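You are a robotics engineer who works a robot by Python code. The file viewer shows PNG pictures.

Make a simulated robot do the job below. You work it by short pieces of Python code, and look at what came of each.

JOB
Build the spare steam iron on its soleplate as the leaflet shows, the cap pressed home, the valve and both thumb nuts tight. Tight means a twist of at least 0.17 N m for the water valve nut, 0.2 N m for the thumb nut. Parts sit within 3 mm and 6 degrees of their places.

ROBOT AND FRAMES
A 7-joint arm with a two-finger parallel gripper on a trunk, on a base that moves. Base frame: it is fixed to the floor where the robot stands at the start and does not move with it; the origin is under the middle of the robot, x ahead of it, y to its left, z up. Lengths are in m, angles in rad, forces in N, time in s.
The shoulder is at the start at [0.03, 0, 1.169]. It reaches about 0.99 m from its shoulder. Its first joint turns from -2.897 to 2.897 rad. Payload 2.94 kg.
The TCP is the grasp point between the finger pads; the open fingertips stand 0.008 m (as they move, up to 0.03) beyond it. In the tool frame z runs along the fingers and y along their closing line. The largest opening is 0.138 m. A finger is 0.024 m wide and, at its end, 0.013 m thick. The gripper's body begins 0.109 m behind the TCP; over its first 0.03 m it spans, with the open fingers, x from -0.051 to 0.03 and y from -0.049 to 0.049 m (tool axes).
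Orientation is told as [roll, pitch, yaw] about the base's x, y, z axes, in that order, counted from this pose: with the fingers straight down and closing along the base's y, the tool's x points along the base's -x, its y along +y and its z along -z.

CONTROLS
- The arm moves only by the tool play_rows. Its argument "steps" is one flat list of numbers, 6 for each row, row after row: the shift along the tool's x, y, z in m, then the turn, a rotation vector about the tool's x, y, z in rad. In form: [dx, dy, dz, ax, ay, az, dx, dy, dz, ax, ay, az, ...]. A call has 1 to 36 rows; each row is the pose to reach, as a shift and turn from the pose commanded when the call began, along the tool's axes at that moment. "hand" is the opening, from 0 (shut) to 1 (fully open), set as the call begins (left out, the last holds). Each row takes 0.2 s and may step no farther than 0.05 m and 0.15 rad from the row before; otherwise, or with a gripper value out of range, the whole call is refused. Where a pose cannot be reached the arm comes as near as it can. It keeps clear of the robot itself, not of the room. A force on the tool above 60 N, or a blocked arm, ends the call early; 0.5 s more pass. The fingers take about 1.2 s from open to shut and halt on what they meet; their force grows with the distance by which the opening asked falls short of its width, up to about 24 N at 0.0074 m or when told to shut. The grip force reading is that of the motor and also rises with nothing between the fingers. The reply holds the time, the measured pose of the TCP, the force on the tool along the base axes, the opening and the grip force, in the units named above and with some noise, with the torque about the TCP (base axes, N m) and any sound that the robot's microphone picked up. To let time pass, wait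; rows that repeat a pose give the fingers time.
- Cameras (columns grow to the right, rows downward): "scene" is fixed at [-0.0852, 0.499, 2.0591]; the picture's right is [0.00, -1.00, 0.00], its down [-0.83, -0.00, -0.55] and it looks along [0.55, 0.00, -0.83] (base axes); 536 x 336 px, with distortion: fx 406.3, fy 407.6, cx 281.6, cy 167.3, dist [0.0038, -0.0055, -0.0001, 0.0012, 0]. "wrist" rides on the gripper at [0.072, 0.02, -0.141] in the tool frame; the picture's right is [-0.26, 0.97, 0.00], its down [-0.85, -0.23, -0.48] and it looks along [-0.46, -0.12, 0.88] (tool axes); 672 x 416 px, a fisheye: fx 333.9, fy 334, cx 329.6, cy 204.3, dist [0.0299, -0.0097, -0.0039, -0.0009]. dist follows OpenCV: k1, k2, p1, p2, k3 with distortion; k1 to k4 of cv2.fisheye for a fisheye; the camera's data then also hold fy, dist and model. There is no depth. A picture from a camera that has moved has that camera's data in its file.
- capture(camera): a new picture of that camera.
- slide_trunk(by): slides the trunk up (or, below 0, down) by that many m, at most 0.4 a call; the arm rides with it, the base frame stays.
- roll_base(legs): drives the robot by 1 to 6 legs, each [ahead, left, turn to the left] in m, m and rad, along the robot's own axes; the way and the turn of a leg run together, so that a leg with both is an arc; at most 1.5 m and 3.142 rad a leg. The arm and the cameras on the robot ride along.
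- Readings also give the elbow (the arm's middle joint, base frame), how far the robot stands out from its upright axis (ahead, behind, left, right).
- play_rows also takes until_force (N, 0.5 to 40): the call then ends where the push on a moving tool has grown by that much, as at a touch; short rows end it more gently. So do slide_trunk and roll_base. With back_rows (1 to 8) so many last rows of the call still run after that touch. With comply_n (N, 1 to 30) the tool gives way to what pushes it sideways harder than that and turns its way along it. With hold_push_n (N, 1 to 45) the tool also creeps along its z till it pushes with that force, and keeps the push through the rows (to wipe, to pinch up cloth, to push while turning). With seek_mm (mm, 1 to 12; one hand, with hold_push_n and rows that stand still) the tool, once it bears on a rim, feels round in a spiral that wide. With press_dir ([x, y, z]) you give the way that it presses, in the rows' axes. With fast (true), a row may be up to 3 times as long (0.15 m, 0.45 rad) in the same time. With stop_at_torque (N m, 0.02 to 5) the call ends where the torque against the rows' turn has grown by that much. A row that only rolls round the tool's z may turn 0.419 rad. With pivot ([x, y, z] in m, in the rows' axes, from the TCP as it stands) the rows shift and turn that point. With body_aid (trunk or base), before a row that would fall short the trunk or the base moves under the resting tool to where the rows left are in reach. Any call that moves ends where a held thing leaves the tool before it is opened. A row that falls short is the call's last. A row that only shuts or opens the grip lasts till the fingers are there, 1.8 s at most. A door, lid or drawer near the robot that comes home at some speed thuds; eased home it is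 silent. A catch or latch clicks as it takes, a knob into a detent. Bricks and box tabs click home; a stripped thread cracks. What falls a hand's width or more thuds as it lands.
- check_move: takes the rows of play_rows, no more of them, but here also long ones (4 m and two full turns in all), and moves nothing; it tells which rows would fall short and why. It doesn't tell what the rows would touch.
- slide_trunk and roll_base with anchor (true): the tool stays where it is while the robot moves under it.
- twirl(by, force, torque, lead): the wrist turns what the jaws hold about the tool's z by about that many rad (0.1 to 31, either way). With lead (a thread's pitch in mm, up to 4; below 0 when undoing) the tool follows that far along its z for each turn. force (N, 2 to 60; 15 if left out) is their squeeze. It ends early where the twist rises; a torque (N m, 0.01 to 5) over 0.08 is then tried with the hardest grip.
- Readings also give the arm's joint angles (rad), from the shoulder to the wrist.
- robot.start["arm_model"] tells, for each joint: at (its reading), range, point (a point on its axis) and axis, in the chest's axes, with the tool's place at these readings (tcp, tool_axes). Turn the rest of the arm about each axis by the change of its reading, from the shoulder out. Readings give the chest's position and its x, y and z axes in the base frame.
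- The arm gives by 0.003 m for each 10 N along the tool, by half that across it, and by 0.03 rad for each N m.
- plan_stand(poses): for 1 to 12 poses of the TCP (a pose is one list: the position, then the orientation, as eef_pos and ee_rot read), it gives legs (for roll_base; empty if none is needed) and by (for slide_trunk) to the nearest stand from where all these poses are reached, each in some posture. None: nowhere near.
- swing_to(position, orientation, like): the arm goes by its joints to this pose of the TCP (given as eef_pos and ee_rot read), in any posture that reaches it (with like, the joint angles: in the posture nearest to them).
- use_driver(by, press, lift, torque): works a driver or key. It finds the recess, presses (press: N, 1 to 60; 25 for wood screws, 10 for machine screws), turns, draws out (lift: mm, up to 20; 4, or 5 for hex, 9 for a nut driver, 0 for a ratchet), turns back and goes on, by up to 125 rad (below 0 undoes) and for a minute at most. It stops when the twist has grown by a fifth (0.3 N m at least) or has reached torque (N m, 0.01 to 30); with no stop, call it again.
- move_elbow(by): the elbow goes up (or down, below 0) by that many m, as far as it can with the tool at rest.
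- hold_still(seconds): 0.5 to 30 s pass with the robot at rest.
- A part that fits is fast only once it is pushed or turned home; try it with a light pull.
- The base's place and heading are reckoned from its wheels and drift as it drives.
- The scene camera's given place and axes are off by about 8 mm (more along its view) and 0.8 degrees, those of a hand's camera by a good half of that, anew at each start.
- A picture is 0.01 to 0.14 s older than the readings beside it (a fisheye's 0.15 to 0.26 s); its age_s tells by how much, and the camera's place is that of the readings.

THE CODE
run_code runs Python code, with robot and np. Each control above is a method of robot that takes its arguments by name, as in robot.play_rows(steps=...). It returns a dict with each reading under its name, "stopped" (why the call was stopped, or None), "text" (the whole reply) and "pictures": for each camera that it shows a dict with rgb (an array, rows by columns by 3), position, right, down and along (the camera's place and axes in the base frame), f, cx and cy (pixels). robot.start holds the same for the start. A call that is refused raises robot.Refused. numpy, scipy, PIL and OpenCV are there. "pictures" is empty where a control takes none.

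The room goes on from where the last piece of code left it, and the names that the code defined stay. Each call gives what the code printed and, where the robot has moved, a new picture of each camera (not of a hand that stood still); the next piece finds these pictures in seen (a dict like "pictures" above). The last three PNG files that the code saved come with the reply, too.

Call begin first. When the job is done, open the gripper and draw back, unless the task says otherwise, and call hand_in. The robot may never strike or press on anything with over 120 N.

Request:
begin()

```text
The code runs in /workdir/runs/start0.
time: 0.0
eef_pos: [0.4725, -0.0187, 1.0946]
ee_rot: [0.0, 0.001, -0.001]
wrist_force: [-0.4, 0.2, 0.1]
moment: [-0.01, -0.02, -0.01]
finger_gap: 0.1378
grip_force: 0.0
joint angles: [-0.086, 0.248, -0.15, 1.84, 0.042, 1.058, -0.08]
elbow: [0.1508, 0.0028, 1.5071]
trunk travel left (down, up): [-0.389, 0.065]
robot x, y, heading: [-0.0022, -0.001, 0.001]
stands out: [0.523, 0.283, 0.288, 0.283]
chest position: [0.0002, 0.0002, 1.1684]
chest axes: [[1.0, 0.0, 0.0], [0.0, 1.0, 0.0], [0.0, 0.0, 1.0]]
at 0 s; pictures: scene, wrist
```

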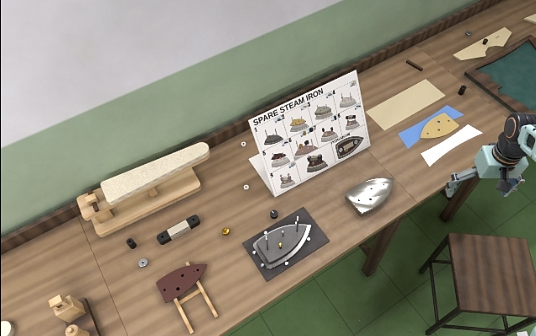

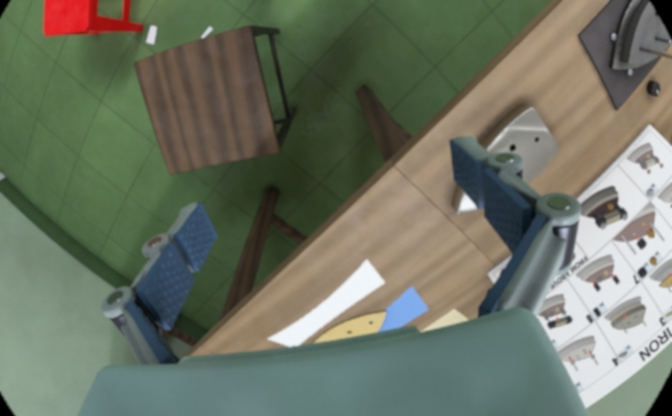

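```python
import numpy as np, cv2
from PIL import Image
s=robot.start
print({k:v for k,v in s.items() if k not in('pictures',)})
for c,p in s['pictures'].items():
    print(c,{k:v for k,v in p.items() if k!='rgb'})
im=s['pictures']['scene']['rgb']
Image.fromarray(im).resize((536*3,336*3),Image.LANCZOS).save('a.png')
Image.fromarray(im[60:200,240:380]).resize((140*8,140*8),Image.LANCZOS).save('b.png')
```

```text
{'stopped': None, 'text': 'time: 0.0\neef_pos: [0.4725, -0.0187, 1.0946]\nee_rot: [0.0, 0.001, -0.001]\nwrist_force: [-0.4, 0.2, 0.1]\nmoment: [-0.01, -0.02, -0.01]\nfinger_gap: 0.1378\ngrip_force: 0.0\njoint angles: [-0.086, 0.248, -0.15, 1.84, 0.042, 1.058, -0.08]\nelbow: [0.1508, 0.0028, 1.5071]\ntrunk travel left (down, up): [-0.389, 0.065]\nrobot x, y, heading: [-0.0022, -0.001, 0.001]\nstands out: [0.523, 0.283, 0.288, 0.283]\nchest position: [0.0002, 0.0002, 1.1684]\nchest axes: [[1.0, 0.0, 0.0], [0.0, 1.0, 0.0], [0.0, 0.0, 1.0]]', 'time': 0.0, 'eef_pos': [0.4725, -0.0187, 1.0946], 'ee_rot': [0.0, 0.001, -0.001], 'wrist_force': [-0.4, 0.2, 0.1], 'moment': [-0.01, -0.02, -0.01], 'finger_gap': 0.1378, 'grip_force': 0.0, 'joint angles': [-0.086, 0.248, -0.15, 1.84, 0.042, 1.058, -0.08], 'elbow': [0.1508, 0.0028, 1.5071], 'trunk travel left (down, up)': [-0.389, 0.065], 'robot x, y, heading': [-0.0022, -0.001, 0.001], 'stands out': [0.523, 0.283, 0.288, 0.283], 'chest position': [0.0002, 0.0002, 1.1684], 'chest axes': [[1.0, 0.0, 0.0], [0.0, 1.0, 0.0], [0.0, 0.0, 1.0]], 'arm_model': {'at': [-0.08587, 0.24801, -0.1508, 1.83923, 0.04259, 1.05732, -0.08116], 'range': [[-2.86234, 2.86234], [-1.46608, 2.05949], [-2.56563, 2.56563], [0.03491, 2.56563], [-2.86234, 2.86234], [-2.00713, 2.00713], [-3.00197, 3.00197]], 'point': [[0.03, 0.0, -0.14], [0.03, 0.0, 0.0], [0.0564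, 0.0023, 0.1047], [0.1512, 0.0053, 0.3407], [0.2653, -0.0025, 0.3154], [0.4719, -0.0193, 0.1985], [0.4719, -0.0193, 0.1285]], 'axis': [[0.0, 0.0, -1.0], [-0.0858, 0.9963, 0.0], [0.2446, 0.0211, 0.9694], [0.0601, 0.9975, -0.0369], [0.8682, -0.0705, -0.4912], [0.0811, 0.9967, 0.0003], [0.0001, 0.0003, -1.0]], 'slides': [False, False, False, False, False, False, False], 'tcp': [0.4719, -0.0192, -0.0735], 'tool_axes': [[-1.0, 0.0, -0.0001], [0.0, 1.0, 0.0003], [0.0001, 0.0003, -1.0]]}}
scene {'position': array([-0.0852,  0.499 ,  2.0591]), 'right': array([ 0.0034, -1.    ,  0.    ]), 'down': array([-0.8325, -0.0028, -0.5541]), 'along': array([ 0.5541,  0.0019, -0.8325]), 'f': 406.3, 'cx': 281.6, 'cy': 167.3, 'fy': 407.6, 'dist': array([ 0.0038, -0.0055, -0.0001,  0.0012,  0.    ]), 'model': 'radial', 'age_s': 0.035}
wrist {'position': array([ 4.0140e-01, -2.0000e-04,  1.2369e+00]), 'right': array([ 2.621e-01,  9.651e-01, -6.000e-04]), 'down': array([ 0.849 , -0.2304,  0.4756]), 'along': array([ 0.4588, -0.1252, -0.8797]), 'f': 333.9, 'cx': 329.6, 'cy': 204.3, 'fy': 334.0, 'dist': array([ 0.0299, -0.0097, -0.0039, -0.0009]), 'model': 'fisheye', 'age_s': 0.237}
at 0 s; pictures: a.png, b.png
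```

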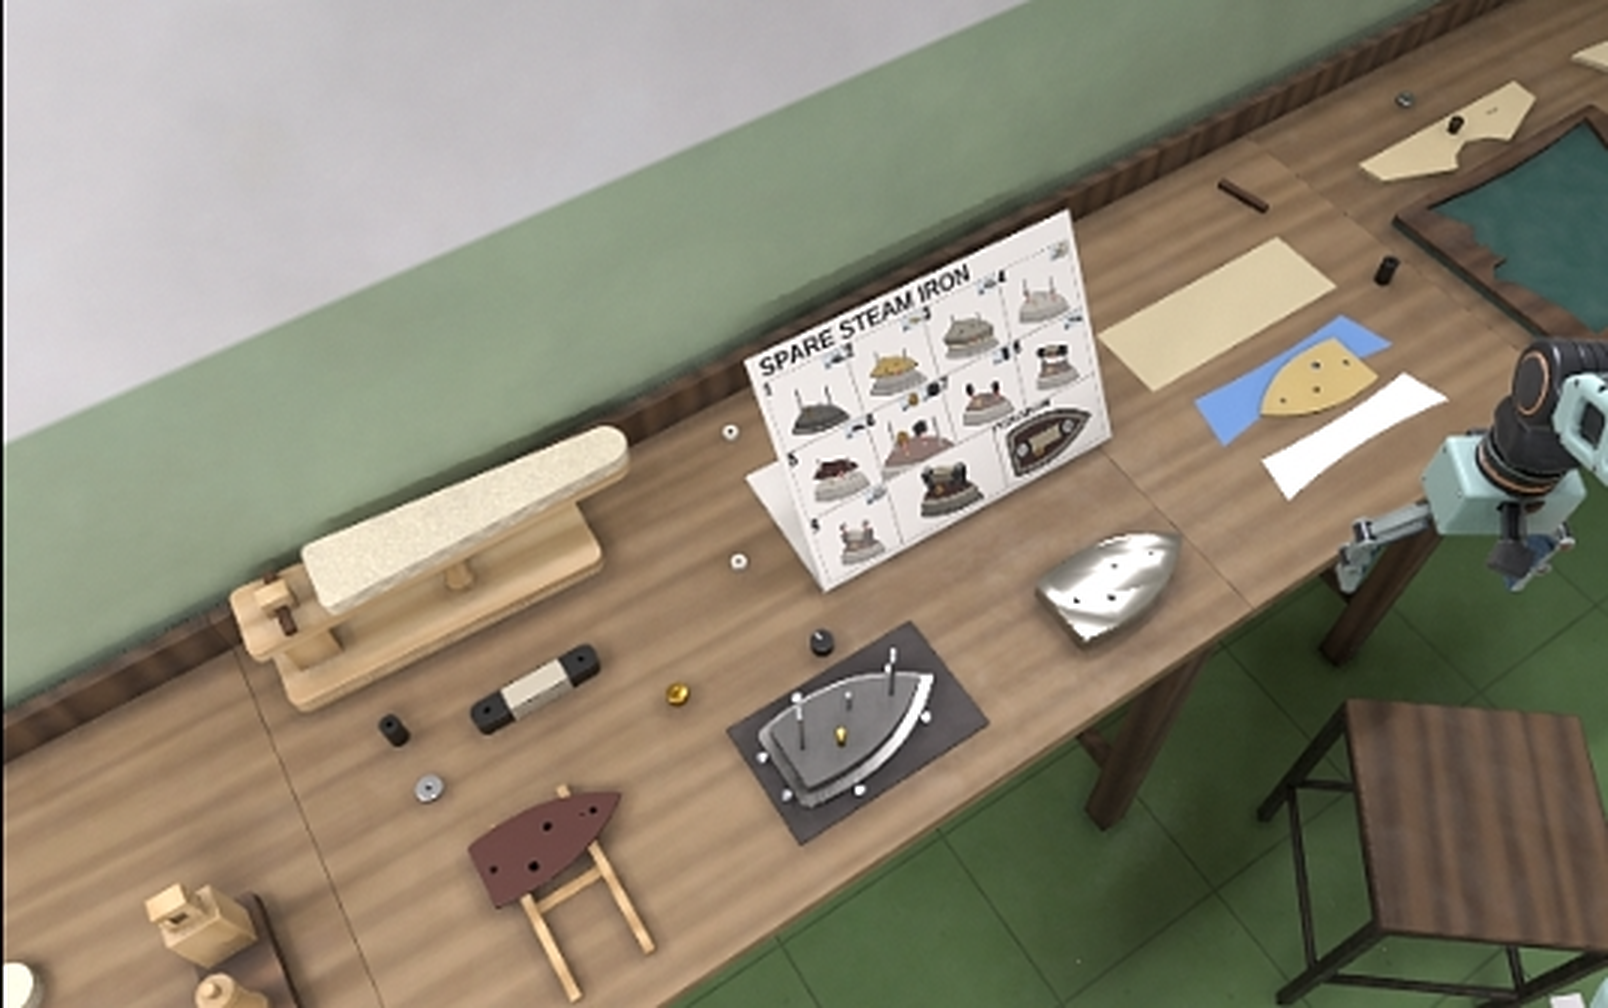

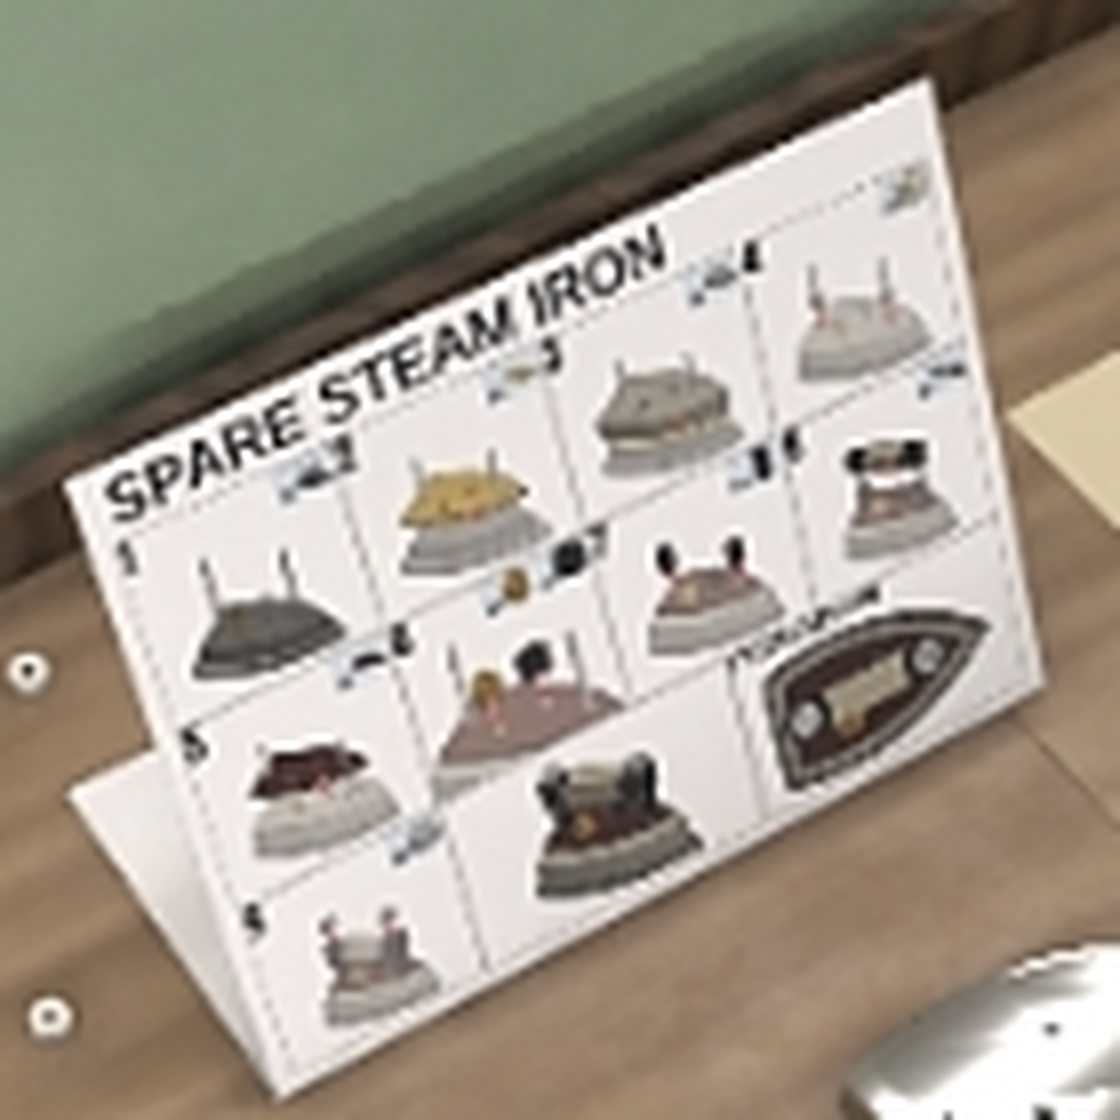

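```python
lib = r'''
import numpy as np, cv2, pickle
from PIL import Image, ImageDraw
from scipy.spatial.transform import Rotation as Rot
from scipy.optimize import least_squares
np.set_printoptions(precision=4,suppress=True,linewidth=160)
R0=np.diag([-1.,1,-1])
def rpy2R(r): return Rot.from_euler('xyz',r).as_matrix()@R0
def R2rpy(R): return Rot.from_matrix(R@R0).as_euler('xyz')
def camR(p):
    M=np.array([p['right'],p['down'],p['along']],float).T
    u,_,vt=np.linalg.svd(M); return u@vt
def KK(p): return np.array([[p['f'],0,p['cx']],[0,p['fy'],p['cy']],[0,0,1.]])
def rays(p,uv):
    uv=np.array(uv,float).reshape(-1,1,2)
    if p['model']=='fisheye':
        x=(uv[:,0,0]-p['cx'])/p['f']; y=(uv[:,0,1]-p['cy'])/p['fy']
        td=np.hypot(x,y)+1e-12; t=td.copy(); k=p['dist']
        for _ in range(15):
            t=td/(1+k[0]*t**2+k[1]*t**4+k[2]*t**6+k[3]*t**8)
        d=np.c_[np.sin(t)*x/td,np.sin(t)*y/td,np.cos(t)]
    else:
        n=cv2.undistortPoints(uv,KK(p),np.array(p['dist'],float))[:,0]
        d=np.c_[n,np.ones(len(n))]; d/=np.linalg.norm(d,axis=1)[:,None]
    return d@camR(p).T
def proj(p,X):
    X=np.array(X,float).reshape(-1,3); c=(X-p['position'])@camR(p)
    if p['model']=='fisheye':
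        r=np.hypot(c[:,0],c[:,1])+1e-12; t=np.arctan2(r,c[:,2]); k=p['dist']
        td=t*(1+k[0]*t**2+k[1]*t**4+k[2]*t**6+k[3]*t**8)
        return np.c_[p['f']*td*c[:,0]/r+p['cx'],p['fy']*td*c[:,1]/r+p['cy']]
    return cv2.projectPoints(c,np.zeros(3),np.zeros(3),KK(p),np.array(p['dist'],float))[0][:,0]
def onz(p,uv,z):
    d=rays(p,uv); o=np.array(p['position']); t=(z-o[2])/d[:,2]
    return o+d*t[:,None]
def tri(obs):
    A=np.zeros((3,3)); b=np.zeros(3)
    for p,uv in obs:
        d=rays(p,uv)[0]; M=np.eye(3)-np.outer(d,d); A+=M; b+=M@p['position']
    X=np.linalg.solve(A,b)
    return X,[np.round(proj(p,X)[0]-uv,1) for p,uv in obs]
def crop(p,x0,y0,x1,y1,k,name,grid=0):
    im=p['rgb'] if isinstance(p,dict) else p
    I=Image.fromarray(im[y0:y1,x0:x1]).resize(((x1-x0)*k,(y1-y0)*k),Image.BICUBIC)
    if grid:
        d=ImageDraw.Draw(I)
        for x in range((x0//grid+1)*grid,x1,grid):
            X=(x-x0+.5)*k; d.line([X,0,X,8],fill=(255,255,0)); d.text((X+2,8),str(x),fill=(255,255,0))
        for y in range((y0//grid+1)*grid,y1,grid):
            Y=(y-y0+.5)*k; d.line([0,Y,8,Y],fill=(255,255,0)); d.text((10,Y-5),str(y),fill=(255,255,0))
    I.save(name)
'''
open('lib.py','w').write(lib); exec(lib)
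S0=s['pictures']['scene']; W0=s['pictures']['wrist']
print(tri([(S0,(273.5,214)),(W0,(654,89))]))
print(tri([(S0,(370.5,155*1.0-9)),(W0,(488,274))]))
print(tri([(S0,(429.5,166)),(W0,(367,260))]))
print(tri([(S0,(421,154)),(W0,(385,281))]))
print(tri([(S0,(482,133)),(W0,(269,339))]))
print(tri([(S0,(417,203)),(W0,(395,164))]))
```

```text
(array([0.5455, 0.5286, 0.8266]), [array([0. , 0.1]), array([0. , 0.1])])
(array([0.8248, 0.1698, 0.8289]), [array([-0.4,  1.3]), array([-0.2,  2.9])])
(array([ 0.7281, -0.0298,  0.8352]), [array([-0.6,  2. ]), array([-0.2,  4.8])])
(array([ 0.7865, -0.0112,  0.8275]), [array([-0.9,  2. ]), array([-0.7,  4.7])])
(array([ 0.9268, -0.2864,  0.7826]), [array([-2.3,  0.8]), array([-3.3,  2.2])])
(array([0.5773, 0.041 , 0.841 ]), [array([0.3, 1.2]), array([1.3, 2.8])])
at 0 s; pictures: none, as the robot has not moved
```

```python
pts={'edge1':(660,1005),'edge2':(1250,610),'edge3':(1430,485),'sole':(850,735),'chrome':(1110,585),'gasket':(1315,380),'maroon':(540,850),'handle':(535,690),'brass':(678,693),'knob':(821,642),'sp1':(394,730),'sp2':(1386,270),'nut1':(429,788),'nut2':(1405,100),'w1':(730,432),'w2':(738,562),'leafL':(826,592),'leafR':(1112,437),'leafback':(748,478),'blk3':(1455,125),'mat1':(727,731),'mat2':(911,621),'mat3':(989,721),'mat4':(801,843),'back1':(0,765),'back2':(1248,140)}
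for k,v in pts.items():
    print(k,onz(S0,(np.array(v)+.5)/3-.5,0.815)[0])
for v in [(1350,700),(1580,720),(1375,932)]:
    print('stool',onz(S0,(np.array(v)+.5)/3-.5,0.45)[0])
for v in [(1262,820),(1280,1003),(1103,828),(1337,662)]:
    print('foot',onz(S0,(np.array(v)+.5)/3-.5,0.0)[0])
for v in [(136,66),(250,27),(277,152),(172,172)]:
    print('stoolW',onz(W0,v,0.45)[0])
for v in [(50,10),(140,28),(152,35),(207,33)]:
    print('red',onz(W0,v,0.0)[0])
crop(W0,0,0,672,416,2,'a.png')
```

```text
edge1 [0.1633 0.679  0.815 ]
edge2 [0.596  0.0338 0.815 ]
edge3 [ 0.7717 -0.2197  0.815 ]
sole [0.4404 0.4963 0.815 ]
chrome [0.6286 0.1917 0.815 ]
gasket [ 0.938  -0.1128  0.815 ]
maroon [0.3131 0.816  0.815 ]
handle [0.4923 0.8471 0.815 ]
brass [0.4892 0.6875 0.815 ]
knob [0.5529 0.5295 0.815 ]
sp1 [0.4443 0.9943 0.815 ]
sp2 [ 1.1362 -0.2534  0.815 ]
nut1 [0.3789 0.9434 0.815 ]
nut2 [ 1.5016 -0.371   0.815 ]
w1 [0.8506 0.6499 0.815 ]
w2 [0.6583 0.6296 0.815 ]
leafL [0.618  0.5246 0.815 ]
leafR [0.8443 0.164  0.815 ]
leafback [0.7795 0.6235 0.815 ]
blk3 [ 1.4427 -0.4331  0.815 ]
mat1 [0.4445 0.6305 0.815 ]
mat2 [0.5802 0.4262 0.815 ]
mat3 [0.4573 0.344  0.815 ]
mat4 [0.3214 0.5469 0.815 ]
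back1 [0.4026 1.41   0.815 ]
back2 [ 1.4077 -0.1089  0.815 ]
stool [ 0.6506 -0.2192  0.45  ]
stool [ 0.6212 -0.5371  0.45  ]
stool [ 0.3284 -0.1784  0.45  ]
foot [ 0.6313 -0.2176  0.    ]
foot [ 0.3335 -0.1907  0.    ]
foot [0.6161 0.0585 0.    ]
foot [ 0.933  -0.4131  0.    ]
stoolW [ 0.3015 -0.4795  0.45  ]
stoolW [ 0.3235 -0.1666  0.45  ]
stoolW [ 0.6336 -0.2003  0.45  ]
stoolW [ 0.6022 -0.5016  0.45  ]
red [-0.206  -1.1035  0.    ]
red [ 0.1098 -0.6791  0.    ]
red [ 0.1591 -0.6386  0.    ]
red [ 0.2425 -0.4222  0.    ]
at 0 s; pictures: a.png
```

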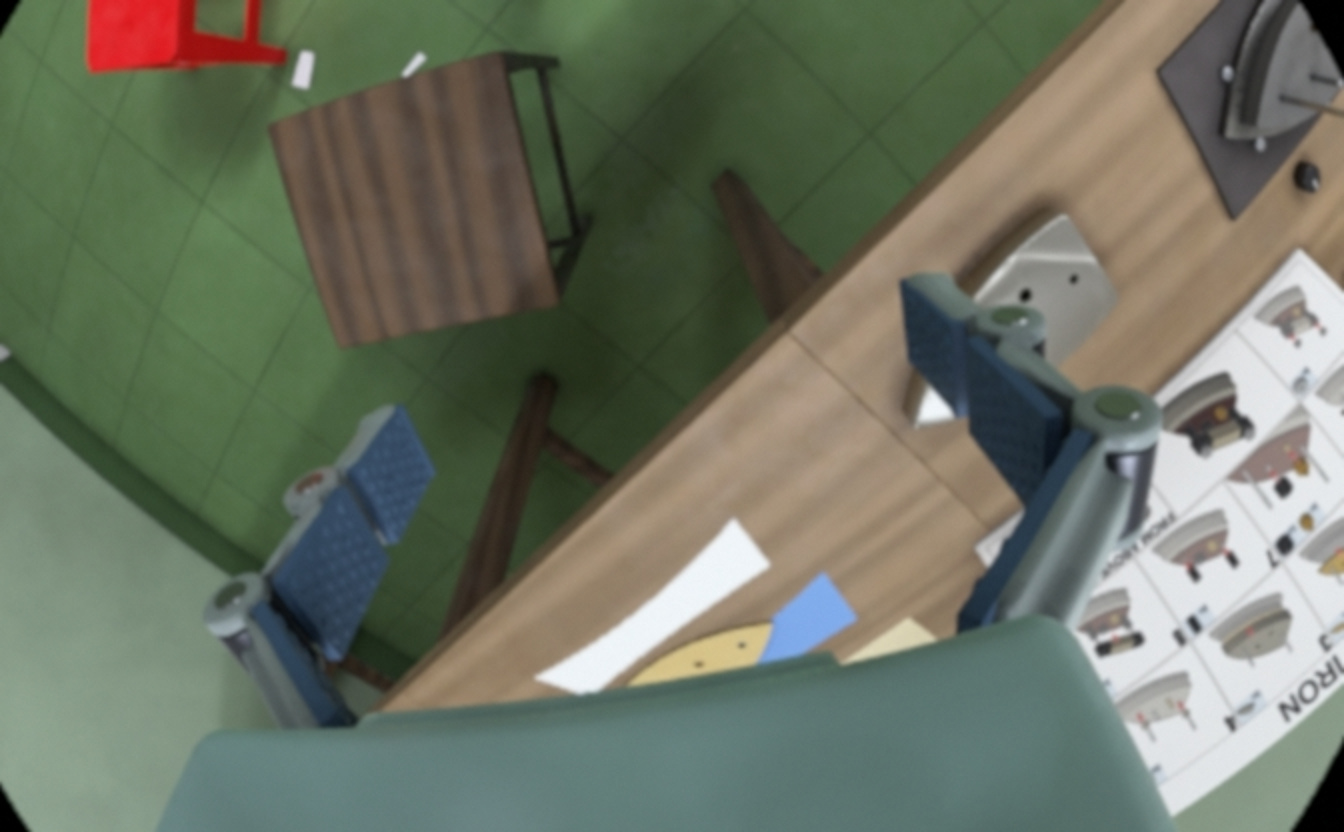

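```python
lib2 = r'''
import time
ST={}
def upd(r):
    for k in r:
        if k not in('pictures',): ST[k]=r[k]
    return r
def P(): return np.array(ST['eef_pos'],float)
def RR(): return rpy2R(ST['ee_rot'])
def show(r=None,full=False):
    r=r or ST
    print('t',r.get('time'),'pos',r.get('eef_pos'),'rot',r.get('ee_rot'),'F',r.get('wrist_force'),'M',r.get('moment'),'gap',r.get('finger_gap'),'gf',r.get('grip_force'),'stop',r.get('stopped'))
    if full: print(r['text'])
    else:
        known=('time','eef_pos','ee_rot','wrist_force','moment','finger_gap','grip_force','joint angles','elbow','trunk travel','robot x','stands out','chest')
        ex=[l for l in r['text'].split('\n') if not l.startswith(known)]
        if ex: print('   ',' | '.join(ex))
def rows_to(pos,R,step=0.04,astep=0.12,p0=None,Ra=None,nmin=1):
    p0=P() if p0 is None else p0; Ra=RR() if Ra is None else Ra
    d=Ra.T@(np.array(pos,float)-p0); w=Rot.from_matrix(Ra.T@R).as_rotvec()
    n=max(nmin,int(np.ceil(np.linalg.norm(d)/step)),int(np.ceil(np.linalg.norm(w)/astep)))
    return [list(np.r_[d*i/n,w*i/n]) for i in range(1,n+1)]
def flat(rows): return [float(x) for r in rows for x in r]
def play(rows,**kw):
    return upd(robot.play_rows(steps=flat(rows),**kw))
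def goto(pos=None,R=None,step=0.04,astep=0.12,hold=1,quiet=False,**kw):
    pos=P() if pos is None else np.array(pos,float); R=RR() if R is None else R
    while True:
        rows=rows_to(pos,R,step,astep)
        if len(rows)+hold<=36:
            r=play(rows+[rows[-1]]*hold,**kw); break
        r=play(rows[:34],**kw)
        if r['stopped']: break
    if not quiet or r['stopped']: show(r)
    return r
def chk(pos,R):
    rows=rows_to(pos,R,0.1,0.3)
    r=robot.check_move(steps=flat(rows)); return r['text']
def cap(c='wrist'):
    r=robot.capture(camera=c); return r['pictures'][c]
def Rz(a): return Rot.from_rotvec([0,0,a]).as_matrix()
def down(yaw): return Rz(yaw)@R0
'''
open('lib2.py','w').write(lib2); exec(lib2)
upd(s)
r=goto([0.42,0.1,1.15],down(2.0))
print(r['text'])
```

```text
t 3.8 pos [0.4186, 0.0994, 1.1503] rot [-0.001, 0.005, 2.003] F [0.6, 0.9, 0.1] M [-0.03, 0.01, -0.03] gap 0.1378 gf 0.0 stop None
    joints allow a turn about the tool's z of: [4.712, -1.222]
time: 3.8
eef_pos: [0.4186, 0.0994, 1.1503]
ee_rot: [-0.001, 0.005, 2.003]
wrist_force: [0.6, 0.9, 0.1]
moment: [-0.03, 0.01, -0.03]
finger_gap: 0.1378
grip_force: 0.0
joint angles: [-0.112, 0.084, 0.148, 1.88, -0.016, 1.176, -1.735]
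elbow: [0.0951, 0.0124, 1.5221]
joints allow a turn about the tool's z of: [4.712, -1.222]
trunk travel left (down, up): [-0.389, 0.065]
robot x, y, heading: [-0.0022, -0.001, 0.001]
stands out: [0.506, 0.283, 0.288, 0.283]
chest position: [0.0001, 0.0003, 1.1684]
chest axes: [[1.0, 0.0, 0.0001], [0.0, 1.0, -0.0001], [-0.0001, 0.0001, 1.0]]
at 4 s; pictures: scene, wrist
```

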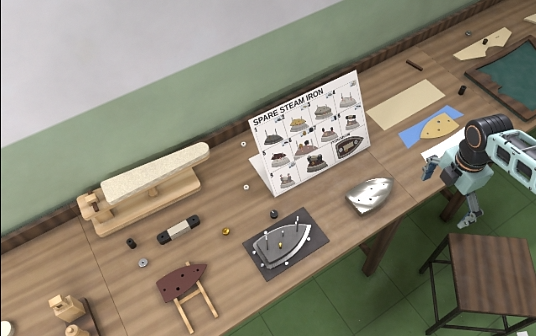

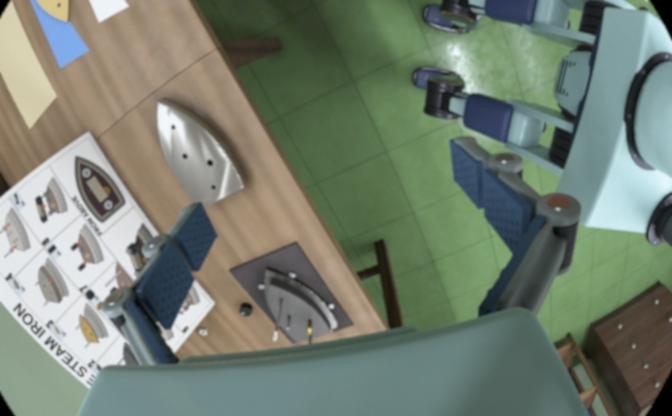

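```python
r=upd(robot.roll_base(legs=[[0.05,0.155,0],[0,0,0.595]])); print(r['text'])
H=0.595
U=np.array([np.cos(H),np.sin(H),0]); V=np.array([-np.sin(H),np.cos(H),0]); Z=np.array([0,0,1.])
def T(u,v,z): return U*u+V*v+Z*z
def uvz(X): 
    X=np.array(X,float); return np.stack([X@U,X@V,X@Z],-1)
r=goto(T(0.56,0.0,1.12),down(H))
print(r['text'])
```

```text
time: 7.3
eef_pos: [0.3378, 0.475, 1.1506]
ee_rot: [-0.002, 0.005, 2.602]
wrist_force: [0.6, -0.3, 0.0]
moment: [0.0, -0.08, 0.02]
finger_gap: 0.1378
grip_force: 0.1
joint angles: [-0.113, 0.084, 0.147, 1.88, -0.017, 1.175, -1.731]
elbow: [0.1205, 0.2171, 1.5235]
trunk travel left (down, up): [-0.389, 0.065]
robot x, y, heading: [0.0535, 0.1537, 0.601]
stands out: [0.506, 0.283, 0.288, 0.283]
chest position: [0.0502, 0.1556, 1.1681]
chest axes: [[0.8219, 0.5696, 0.0001], [-0.5696, 0.8219, -0.0004], [-0.0003, 0.0002, 1.0]]
t 11.3 pos [0.4654, 0.3128, 1.1203] rot [0.005, 0.002, 0.593] F [-0.1, 0.3, 0.3] M [0.02, 0.02, 0.03] gap 0.1378 gf 0.1 stop None
    joints allow a turn about the tool's z of: [3.316, -2.793]
time: 11.3
eef_pos: [0.4654, 0.3128, 1.1203]
ee_rot: [0.005, 0.002, 0.593]
wrist_force: [-0.1, 0.3, 0.3]
moment: [0.02, 0.02, 0.03]
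finger_gap: 0.1378
grip_force: 0.1
joint angles: [0.098, 0.154, -0.178, 1.89, 0.033, 1.103, -0.276]
elbow: [0.1549, 0.2106, 1.5191]
joints allow a turn about the tool's z of: [3.316, -2.793]
trunk travel left (down, up): [-0.389, 0.065]
robot x, y, heading: [0.0535, 0.1537, 0.601]
stands out: [0.483, 0.283, 0.287, 0.283]
chest position: [0.0505, 0.1552, 1.1681]
chest axes: [[0.822, 0.5695, 0.0], [-0.5695, 0.822, 0.0002], [0.0001, -0.0002, 1.0]]
at 11 s; pictures: scene, wrist
```

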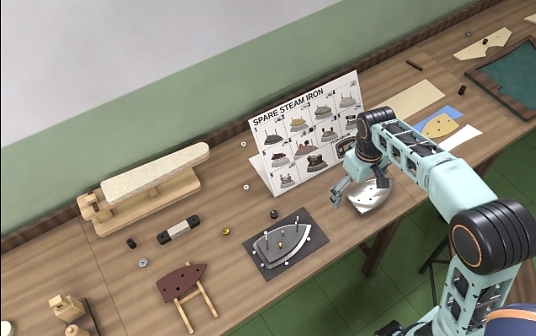

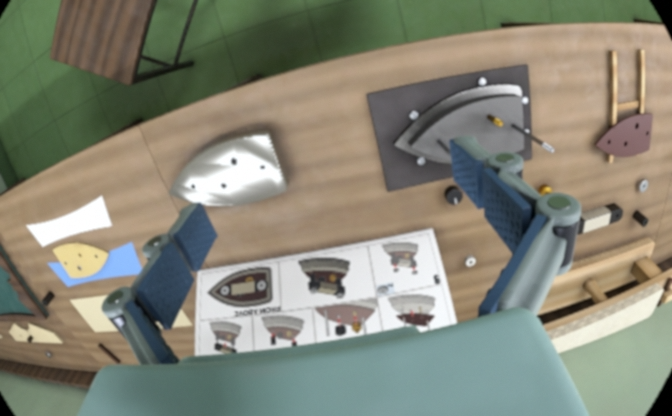

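```python
def tilt(yaw,a):  # fingers lean forward (toward heading yaw) by a
    return Rz(yaw)@Rot.from_rotvec([0,-a,0]).as_matrix()@R0
Rt=tilt(H,0.95); print(Rt[:,2])
print(chk(T(0.72,-0.12,1.03),Rt))
r=goto(T(0.72,-0.12,1.03),Rt,hold=3)
L1=cap()
Image.fromarray(L1['rgb'][::-1,::-1]).resize((1344,832),Image.BICUBIC).save('a.png')
```

```text
[ 0.6736  0.4559 -0.5817]
every row is in reach
t 13.7 pos [0.6635, 0.3062, 1.0306] rot [-0.008, -0.947, 0.601] F [0.3, 0.5, -0.4] M [-0.01, 0.04, -0.01] gap 0.1378 gf 0.0 stop None
    mean force: [0.48, -0.13, -0.29] | joints allow a turn about the tool's z of: [6.283, -0.524]
at 14 s; pictures: scene, wrist, a.png
```

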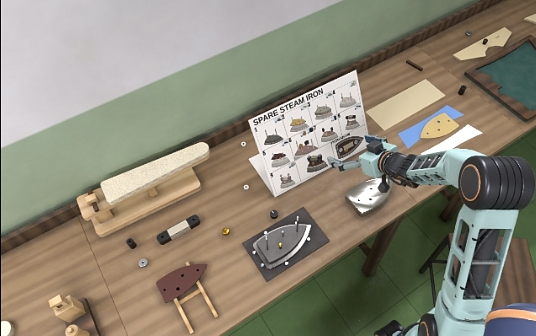

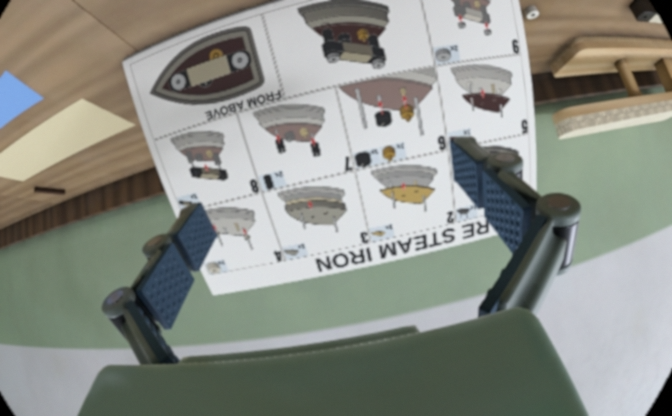

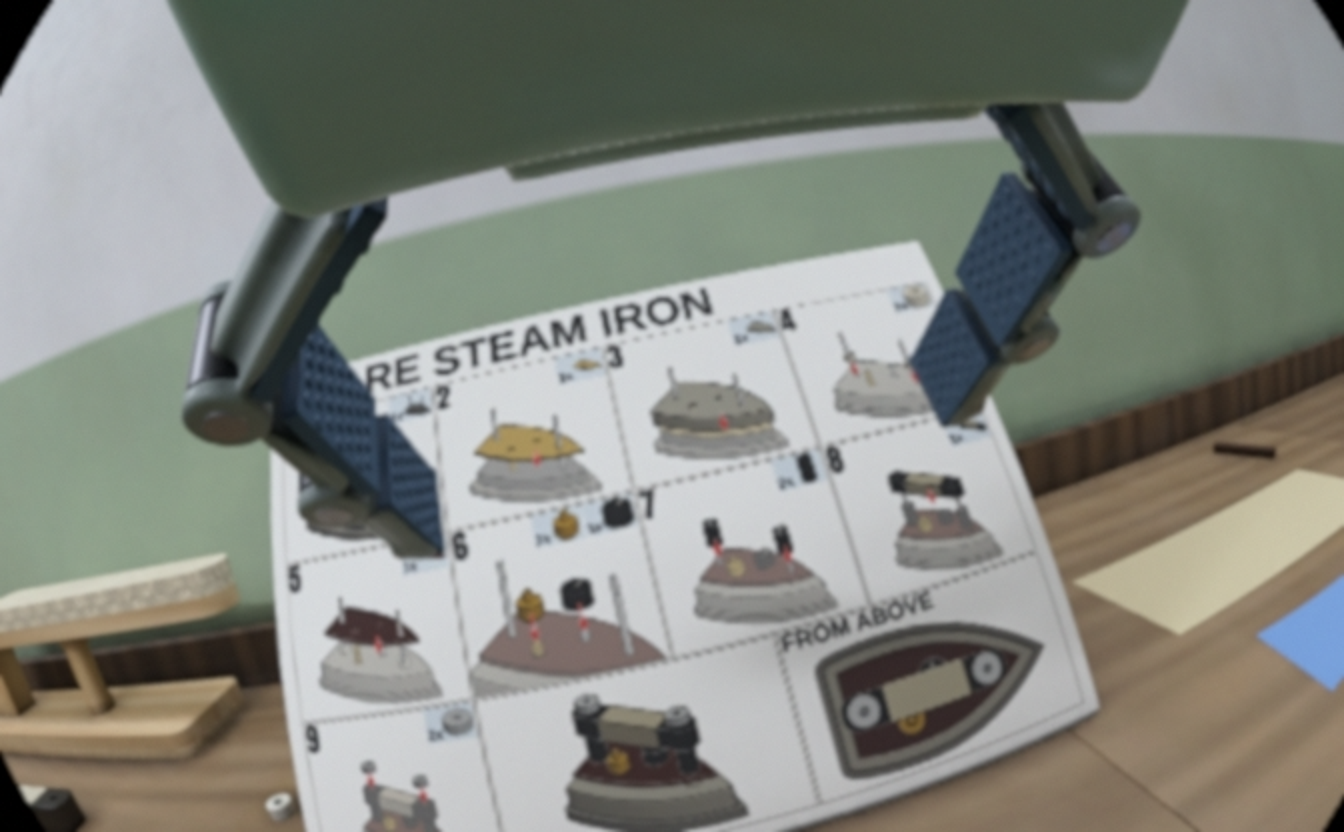

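```python
sc=lambda x,y:((x+.5)/3-.5,(y+.5)/3-.5)
for a,b in [((1069,208),(213,294)),((1112,437),(123,61))]:
    X,e=tri([(S0,sc(*a)),(L1,b)]); print(uvz(X),e)
```

```text
[ 0.9461 -0.3287  1.0808] [array([-3.2,  0.9]), array([-7.4,  4.1])]
[ 0.7856 -0.3128  0.8334] [array([-3.2,  1. ]), array([-10.5,   5.1])]
at 14 s; pictures: none, as the robot has not moved
```

```python
A=T(0.79,0.09,0.82); up=(T(0.945,0,1.08)-T(0.79,0,0.82)); up/=np.linalg.norm(up); nrm=np.cross(-V,up); print(uvz(nrm))
def rectify(p,O,ex,ey,x0,x1,y0,y1,res):
    xs=np.arange(x0,x1,res); ys=np.arange(y1,y0,-res)
    X=O+xs[None,:,None]*ex+ys[:,None,None]*ey
    uv=proj(p,X.reshape(-1,3)).reshape(len(ys),len(xs),2).astype(np.float32)
    return cv2.remap(p['rgb'],uv[...,0],uv[...,1],cv2.INTER_CUBIC)
def capavg(n=3,c='wrist'):
    ps=[cap(c) for _ in range(n)]
    p=dict(ps[0]); p['rgb']=np.mean([q['rgb'].astype(float) for q in ps],0).round().astype(np.uint8)
    for k in('position','right','down','along'): p[k]=np.mean([q[k] for q in ps],0)
    return p
Rt=tilt(H,0.9)
LP=[]
for a,b in [(0.32,0.25),(0.21,0.25),(0.11,0.25)]:
    pos=A-V*a+up*b+nrm*0.06
    print(uvz(pos),chk(pos,Rt))
    r=goto(pos,Rt,hold=3)
    LP.append(capavg(3))
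for i,p in enumerate(LP):
    Image.fromarray(rectify(p,A,-V,up,-0.03,0.45,-0.02,0.33,0.00035)).save(f'l{i}.png')
```

```text
[-0.8589  0.      0.5121]
[ 0.8665 -0.23    1.0655] every row is in reach
t 15.4 pos [0.8465, 0.2944, 1.0667] rot [0.003, -0.904, 0.597] F [0.1, 0.4, 0.6] M [0.02, -0.01, 0.02] gap 0.1378 gf 0.1 stop None
    mean force: [0.73, -0.11, 0.08] | joints allow a turn about the tool's z of: [4.538, -2.967]
[ 0.8665 -0.12    1.0655] every row is in reach
t 16.7 pos [0.784, 0.3883, 1.0635] rot [-0.004, -0.902, 0.6] F [-0.7, -0.6, -0.1] M [-0.01, 0.01, 0.01] gap 0.1378 gf 0.1 stop None
    mean force: [-0.2, 0.2, -0.11] | joints allow a turn about the tool's z of: [4.712, -3.665]
[ 0.8665 -0.02    1.0655] every row is in reach
t 18.0 pos [0.7289, 0.4682, 1.0675] rot [0.005, -0.897, 0.586] F [0.5, -0.1, 0.1] M [0.02, -0.01, 0.04] gap 0.1378 gf 0.2 stop None
    mean force: [-0.58, 0.39, 0.04] | joints allow a turn about the tool's z of: [6.109, -1.047]
at 18 s; pictures: scene, wrist, l0.png, l1.png, l2.png
```

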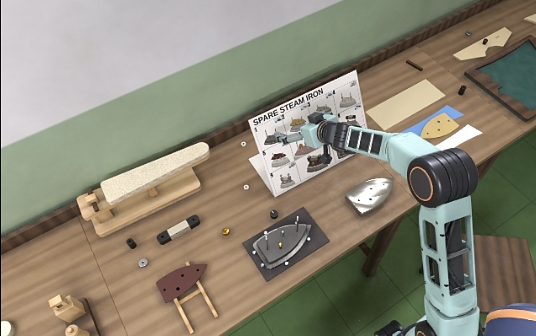

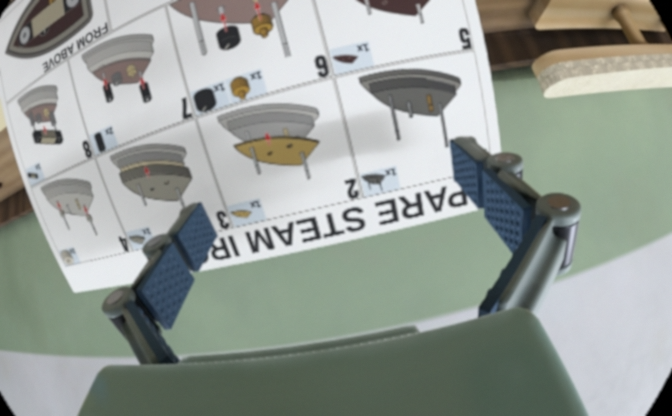

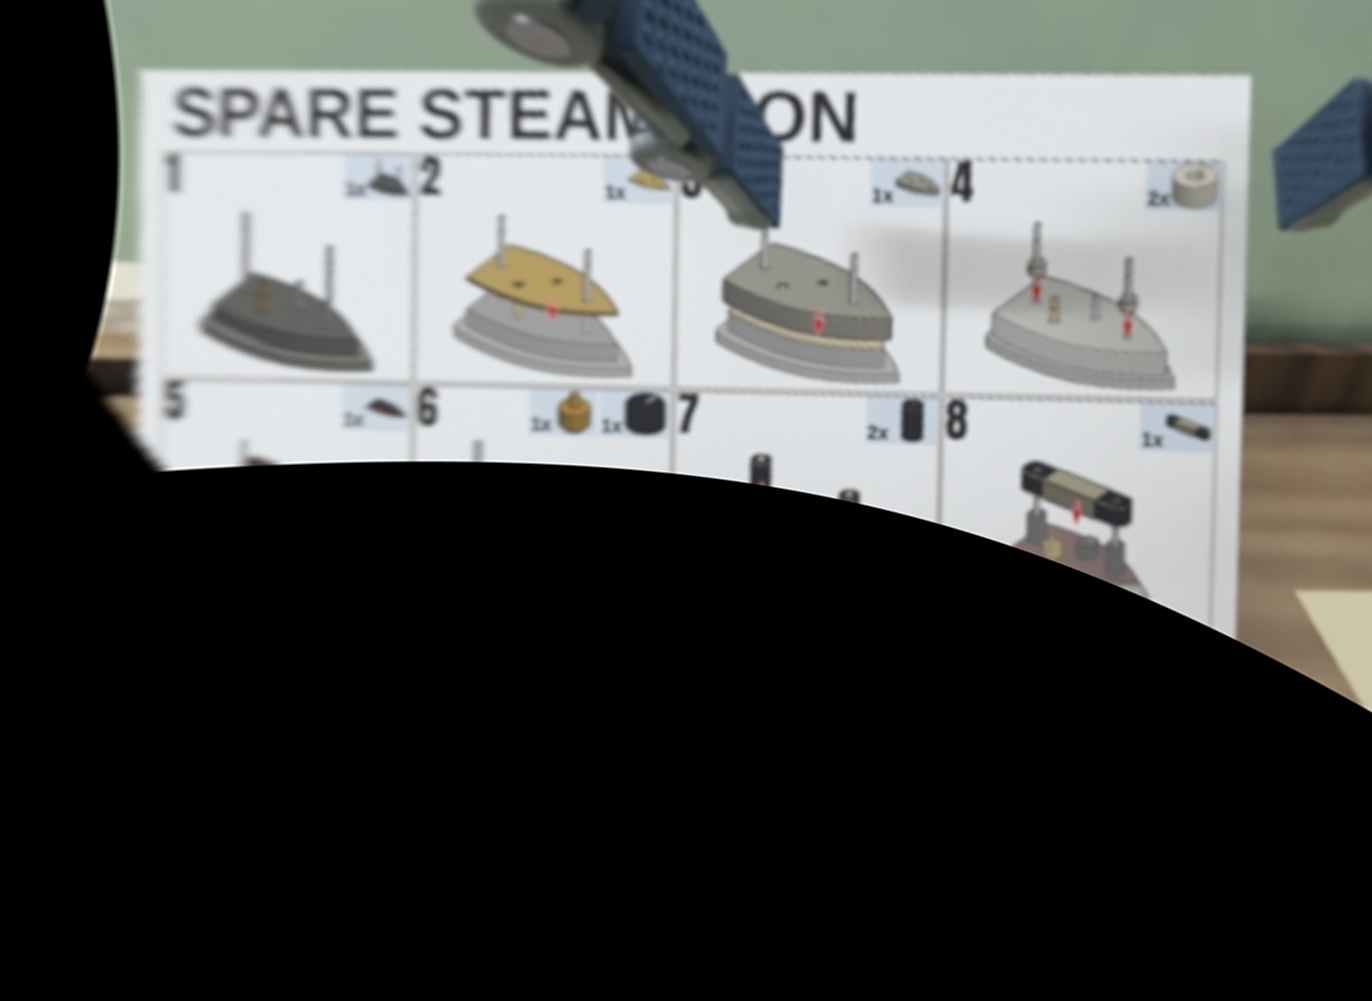

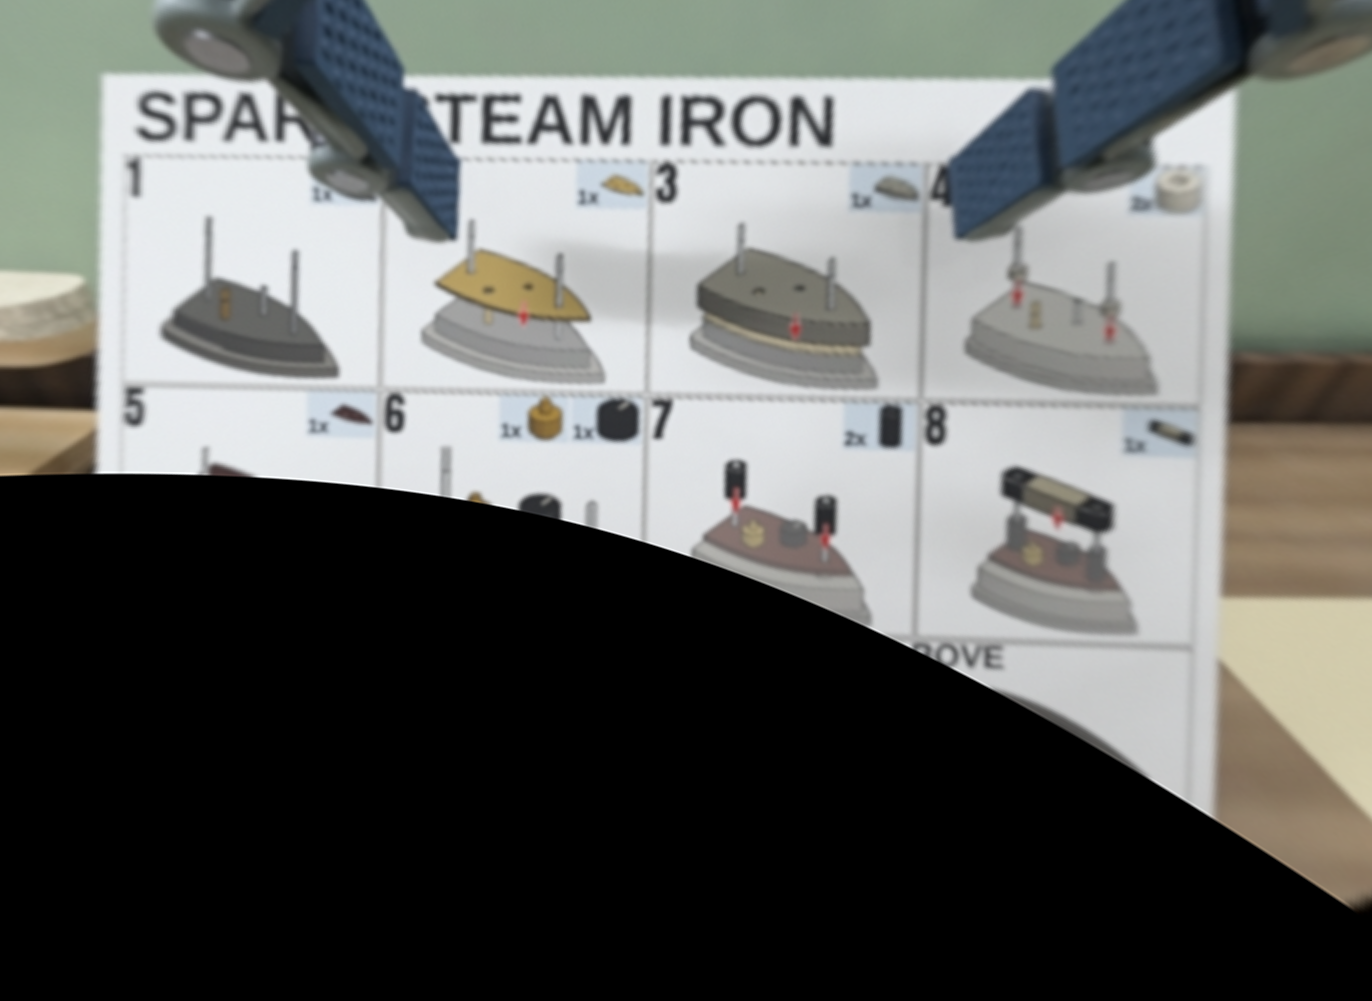

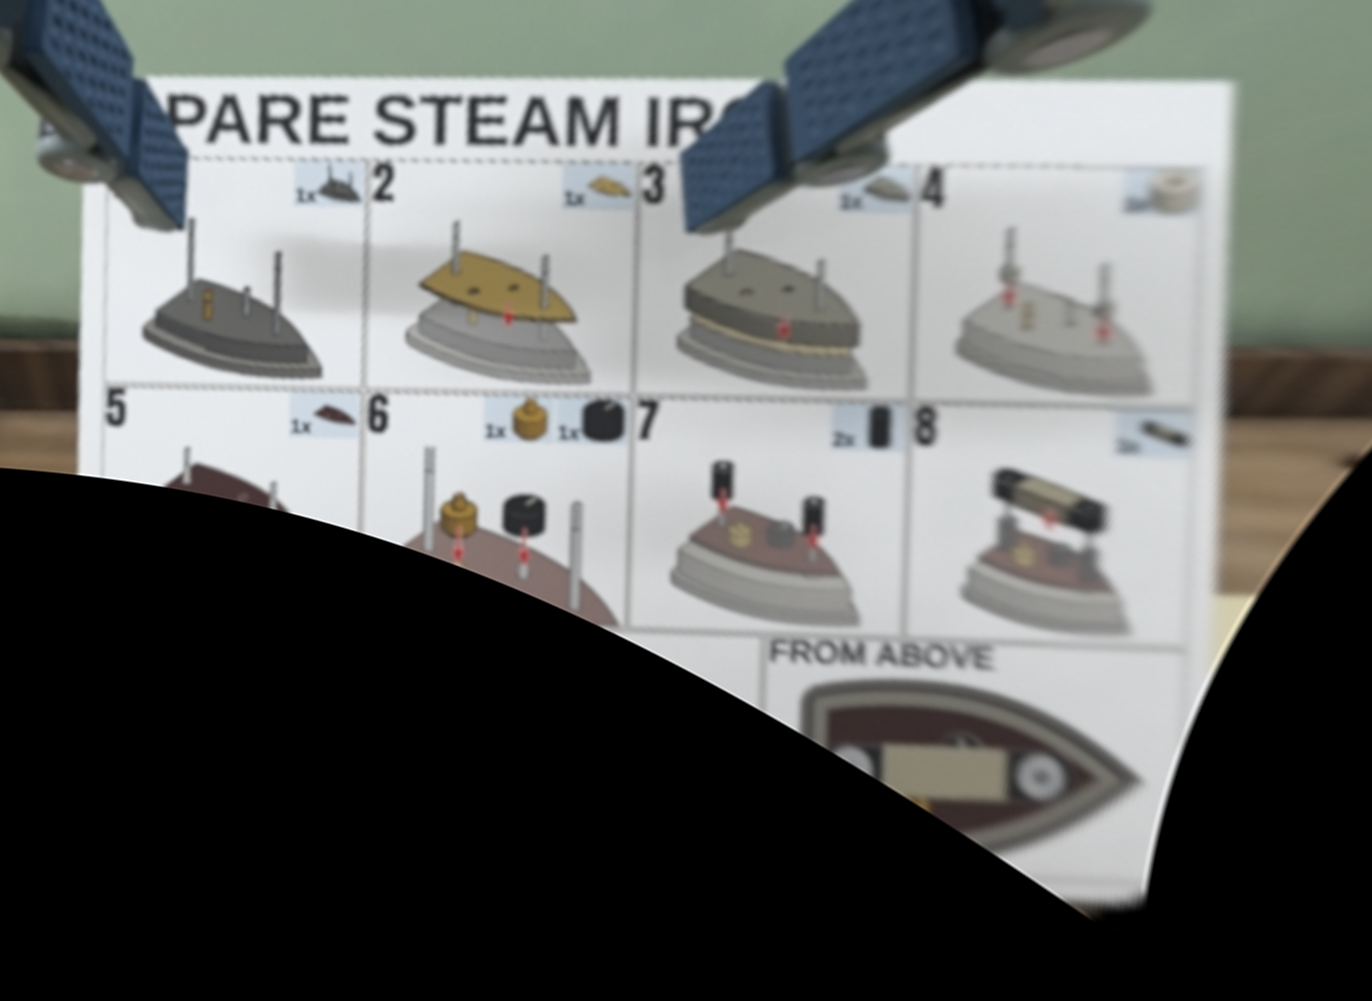

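```python
Rt=tilt(H,0.65)
LP2=[]
for a,b in [(0.12,0.13),(0.22,0.13),(0.33,0.13)]:
    pos=A-V*a+up*b+nrm*0.075
    print(uvz(pos),chk(pos,Rt))
    r=goto(pos,Rt,hold=3)
    LP2.append(capavg(3))
for i,p in enumerate(LP2):
    Image.fromarray(rectify(p,A+nrm*0.015,-V,up,-0.01,0.43,-0.01,0.2,0.0003)).save(f'l{i}.png')
```

```text
[ 0.7921 -0.03    0.9701] every row is in reach
t 19.6 pos [0.6727, 0.4187, 0.9678] rot [-0.002, -0.65, 0.598] F [-0.1, 0.4, 0.1] M [-0.02, 0.02, 0.01] gap 0.1378 gf 0.0 stop None
    mean force: [-0.42, -0.05, 0.08] | joints allow a turn about the tool's z of: [6.109, -0.698]
[ 0.7921 -0.13    0.9701] every row is in reach
t 20.8 pos [0.731, 0.3363, 0.9704] rot [-0.002, -0.65, 0.598] F [0.0, 0.1, -0.6] M [0.02, -0.03, 0.03] gap 0.1378 gf 0.0 stop None
    mean force: [0.1, -0.48, -0.17] | joints allow a turn about the tool's z of: [6.283, -0.349]
[ 0.7921 -0.24    0.9701] every row is in reach
t 22.3 pos [0.7898, 0.2443, 0.9712] rot [0.0, -0.652, 0.592] F [0.0, -0.4, 0.3] M [-0.01, 0.01, 0.04] gap 0.1378 gf 0.1 stop None
    mean force: [-0.12, -0.41, 0.24] | joints allow a turn about the tool's z of: [6.283, 0.0]
at 22 s; pictures: scene, wrist, l0.png, l1.png, l2.png
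```

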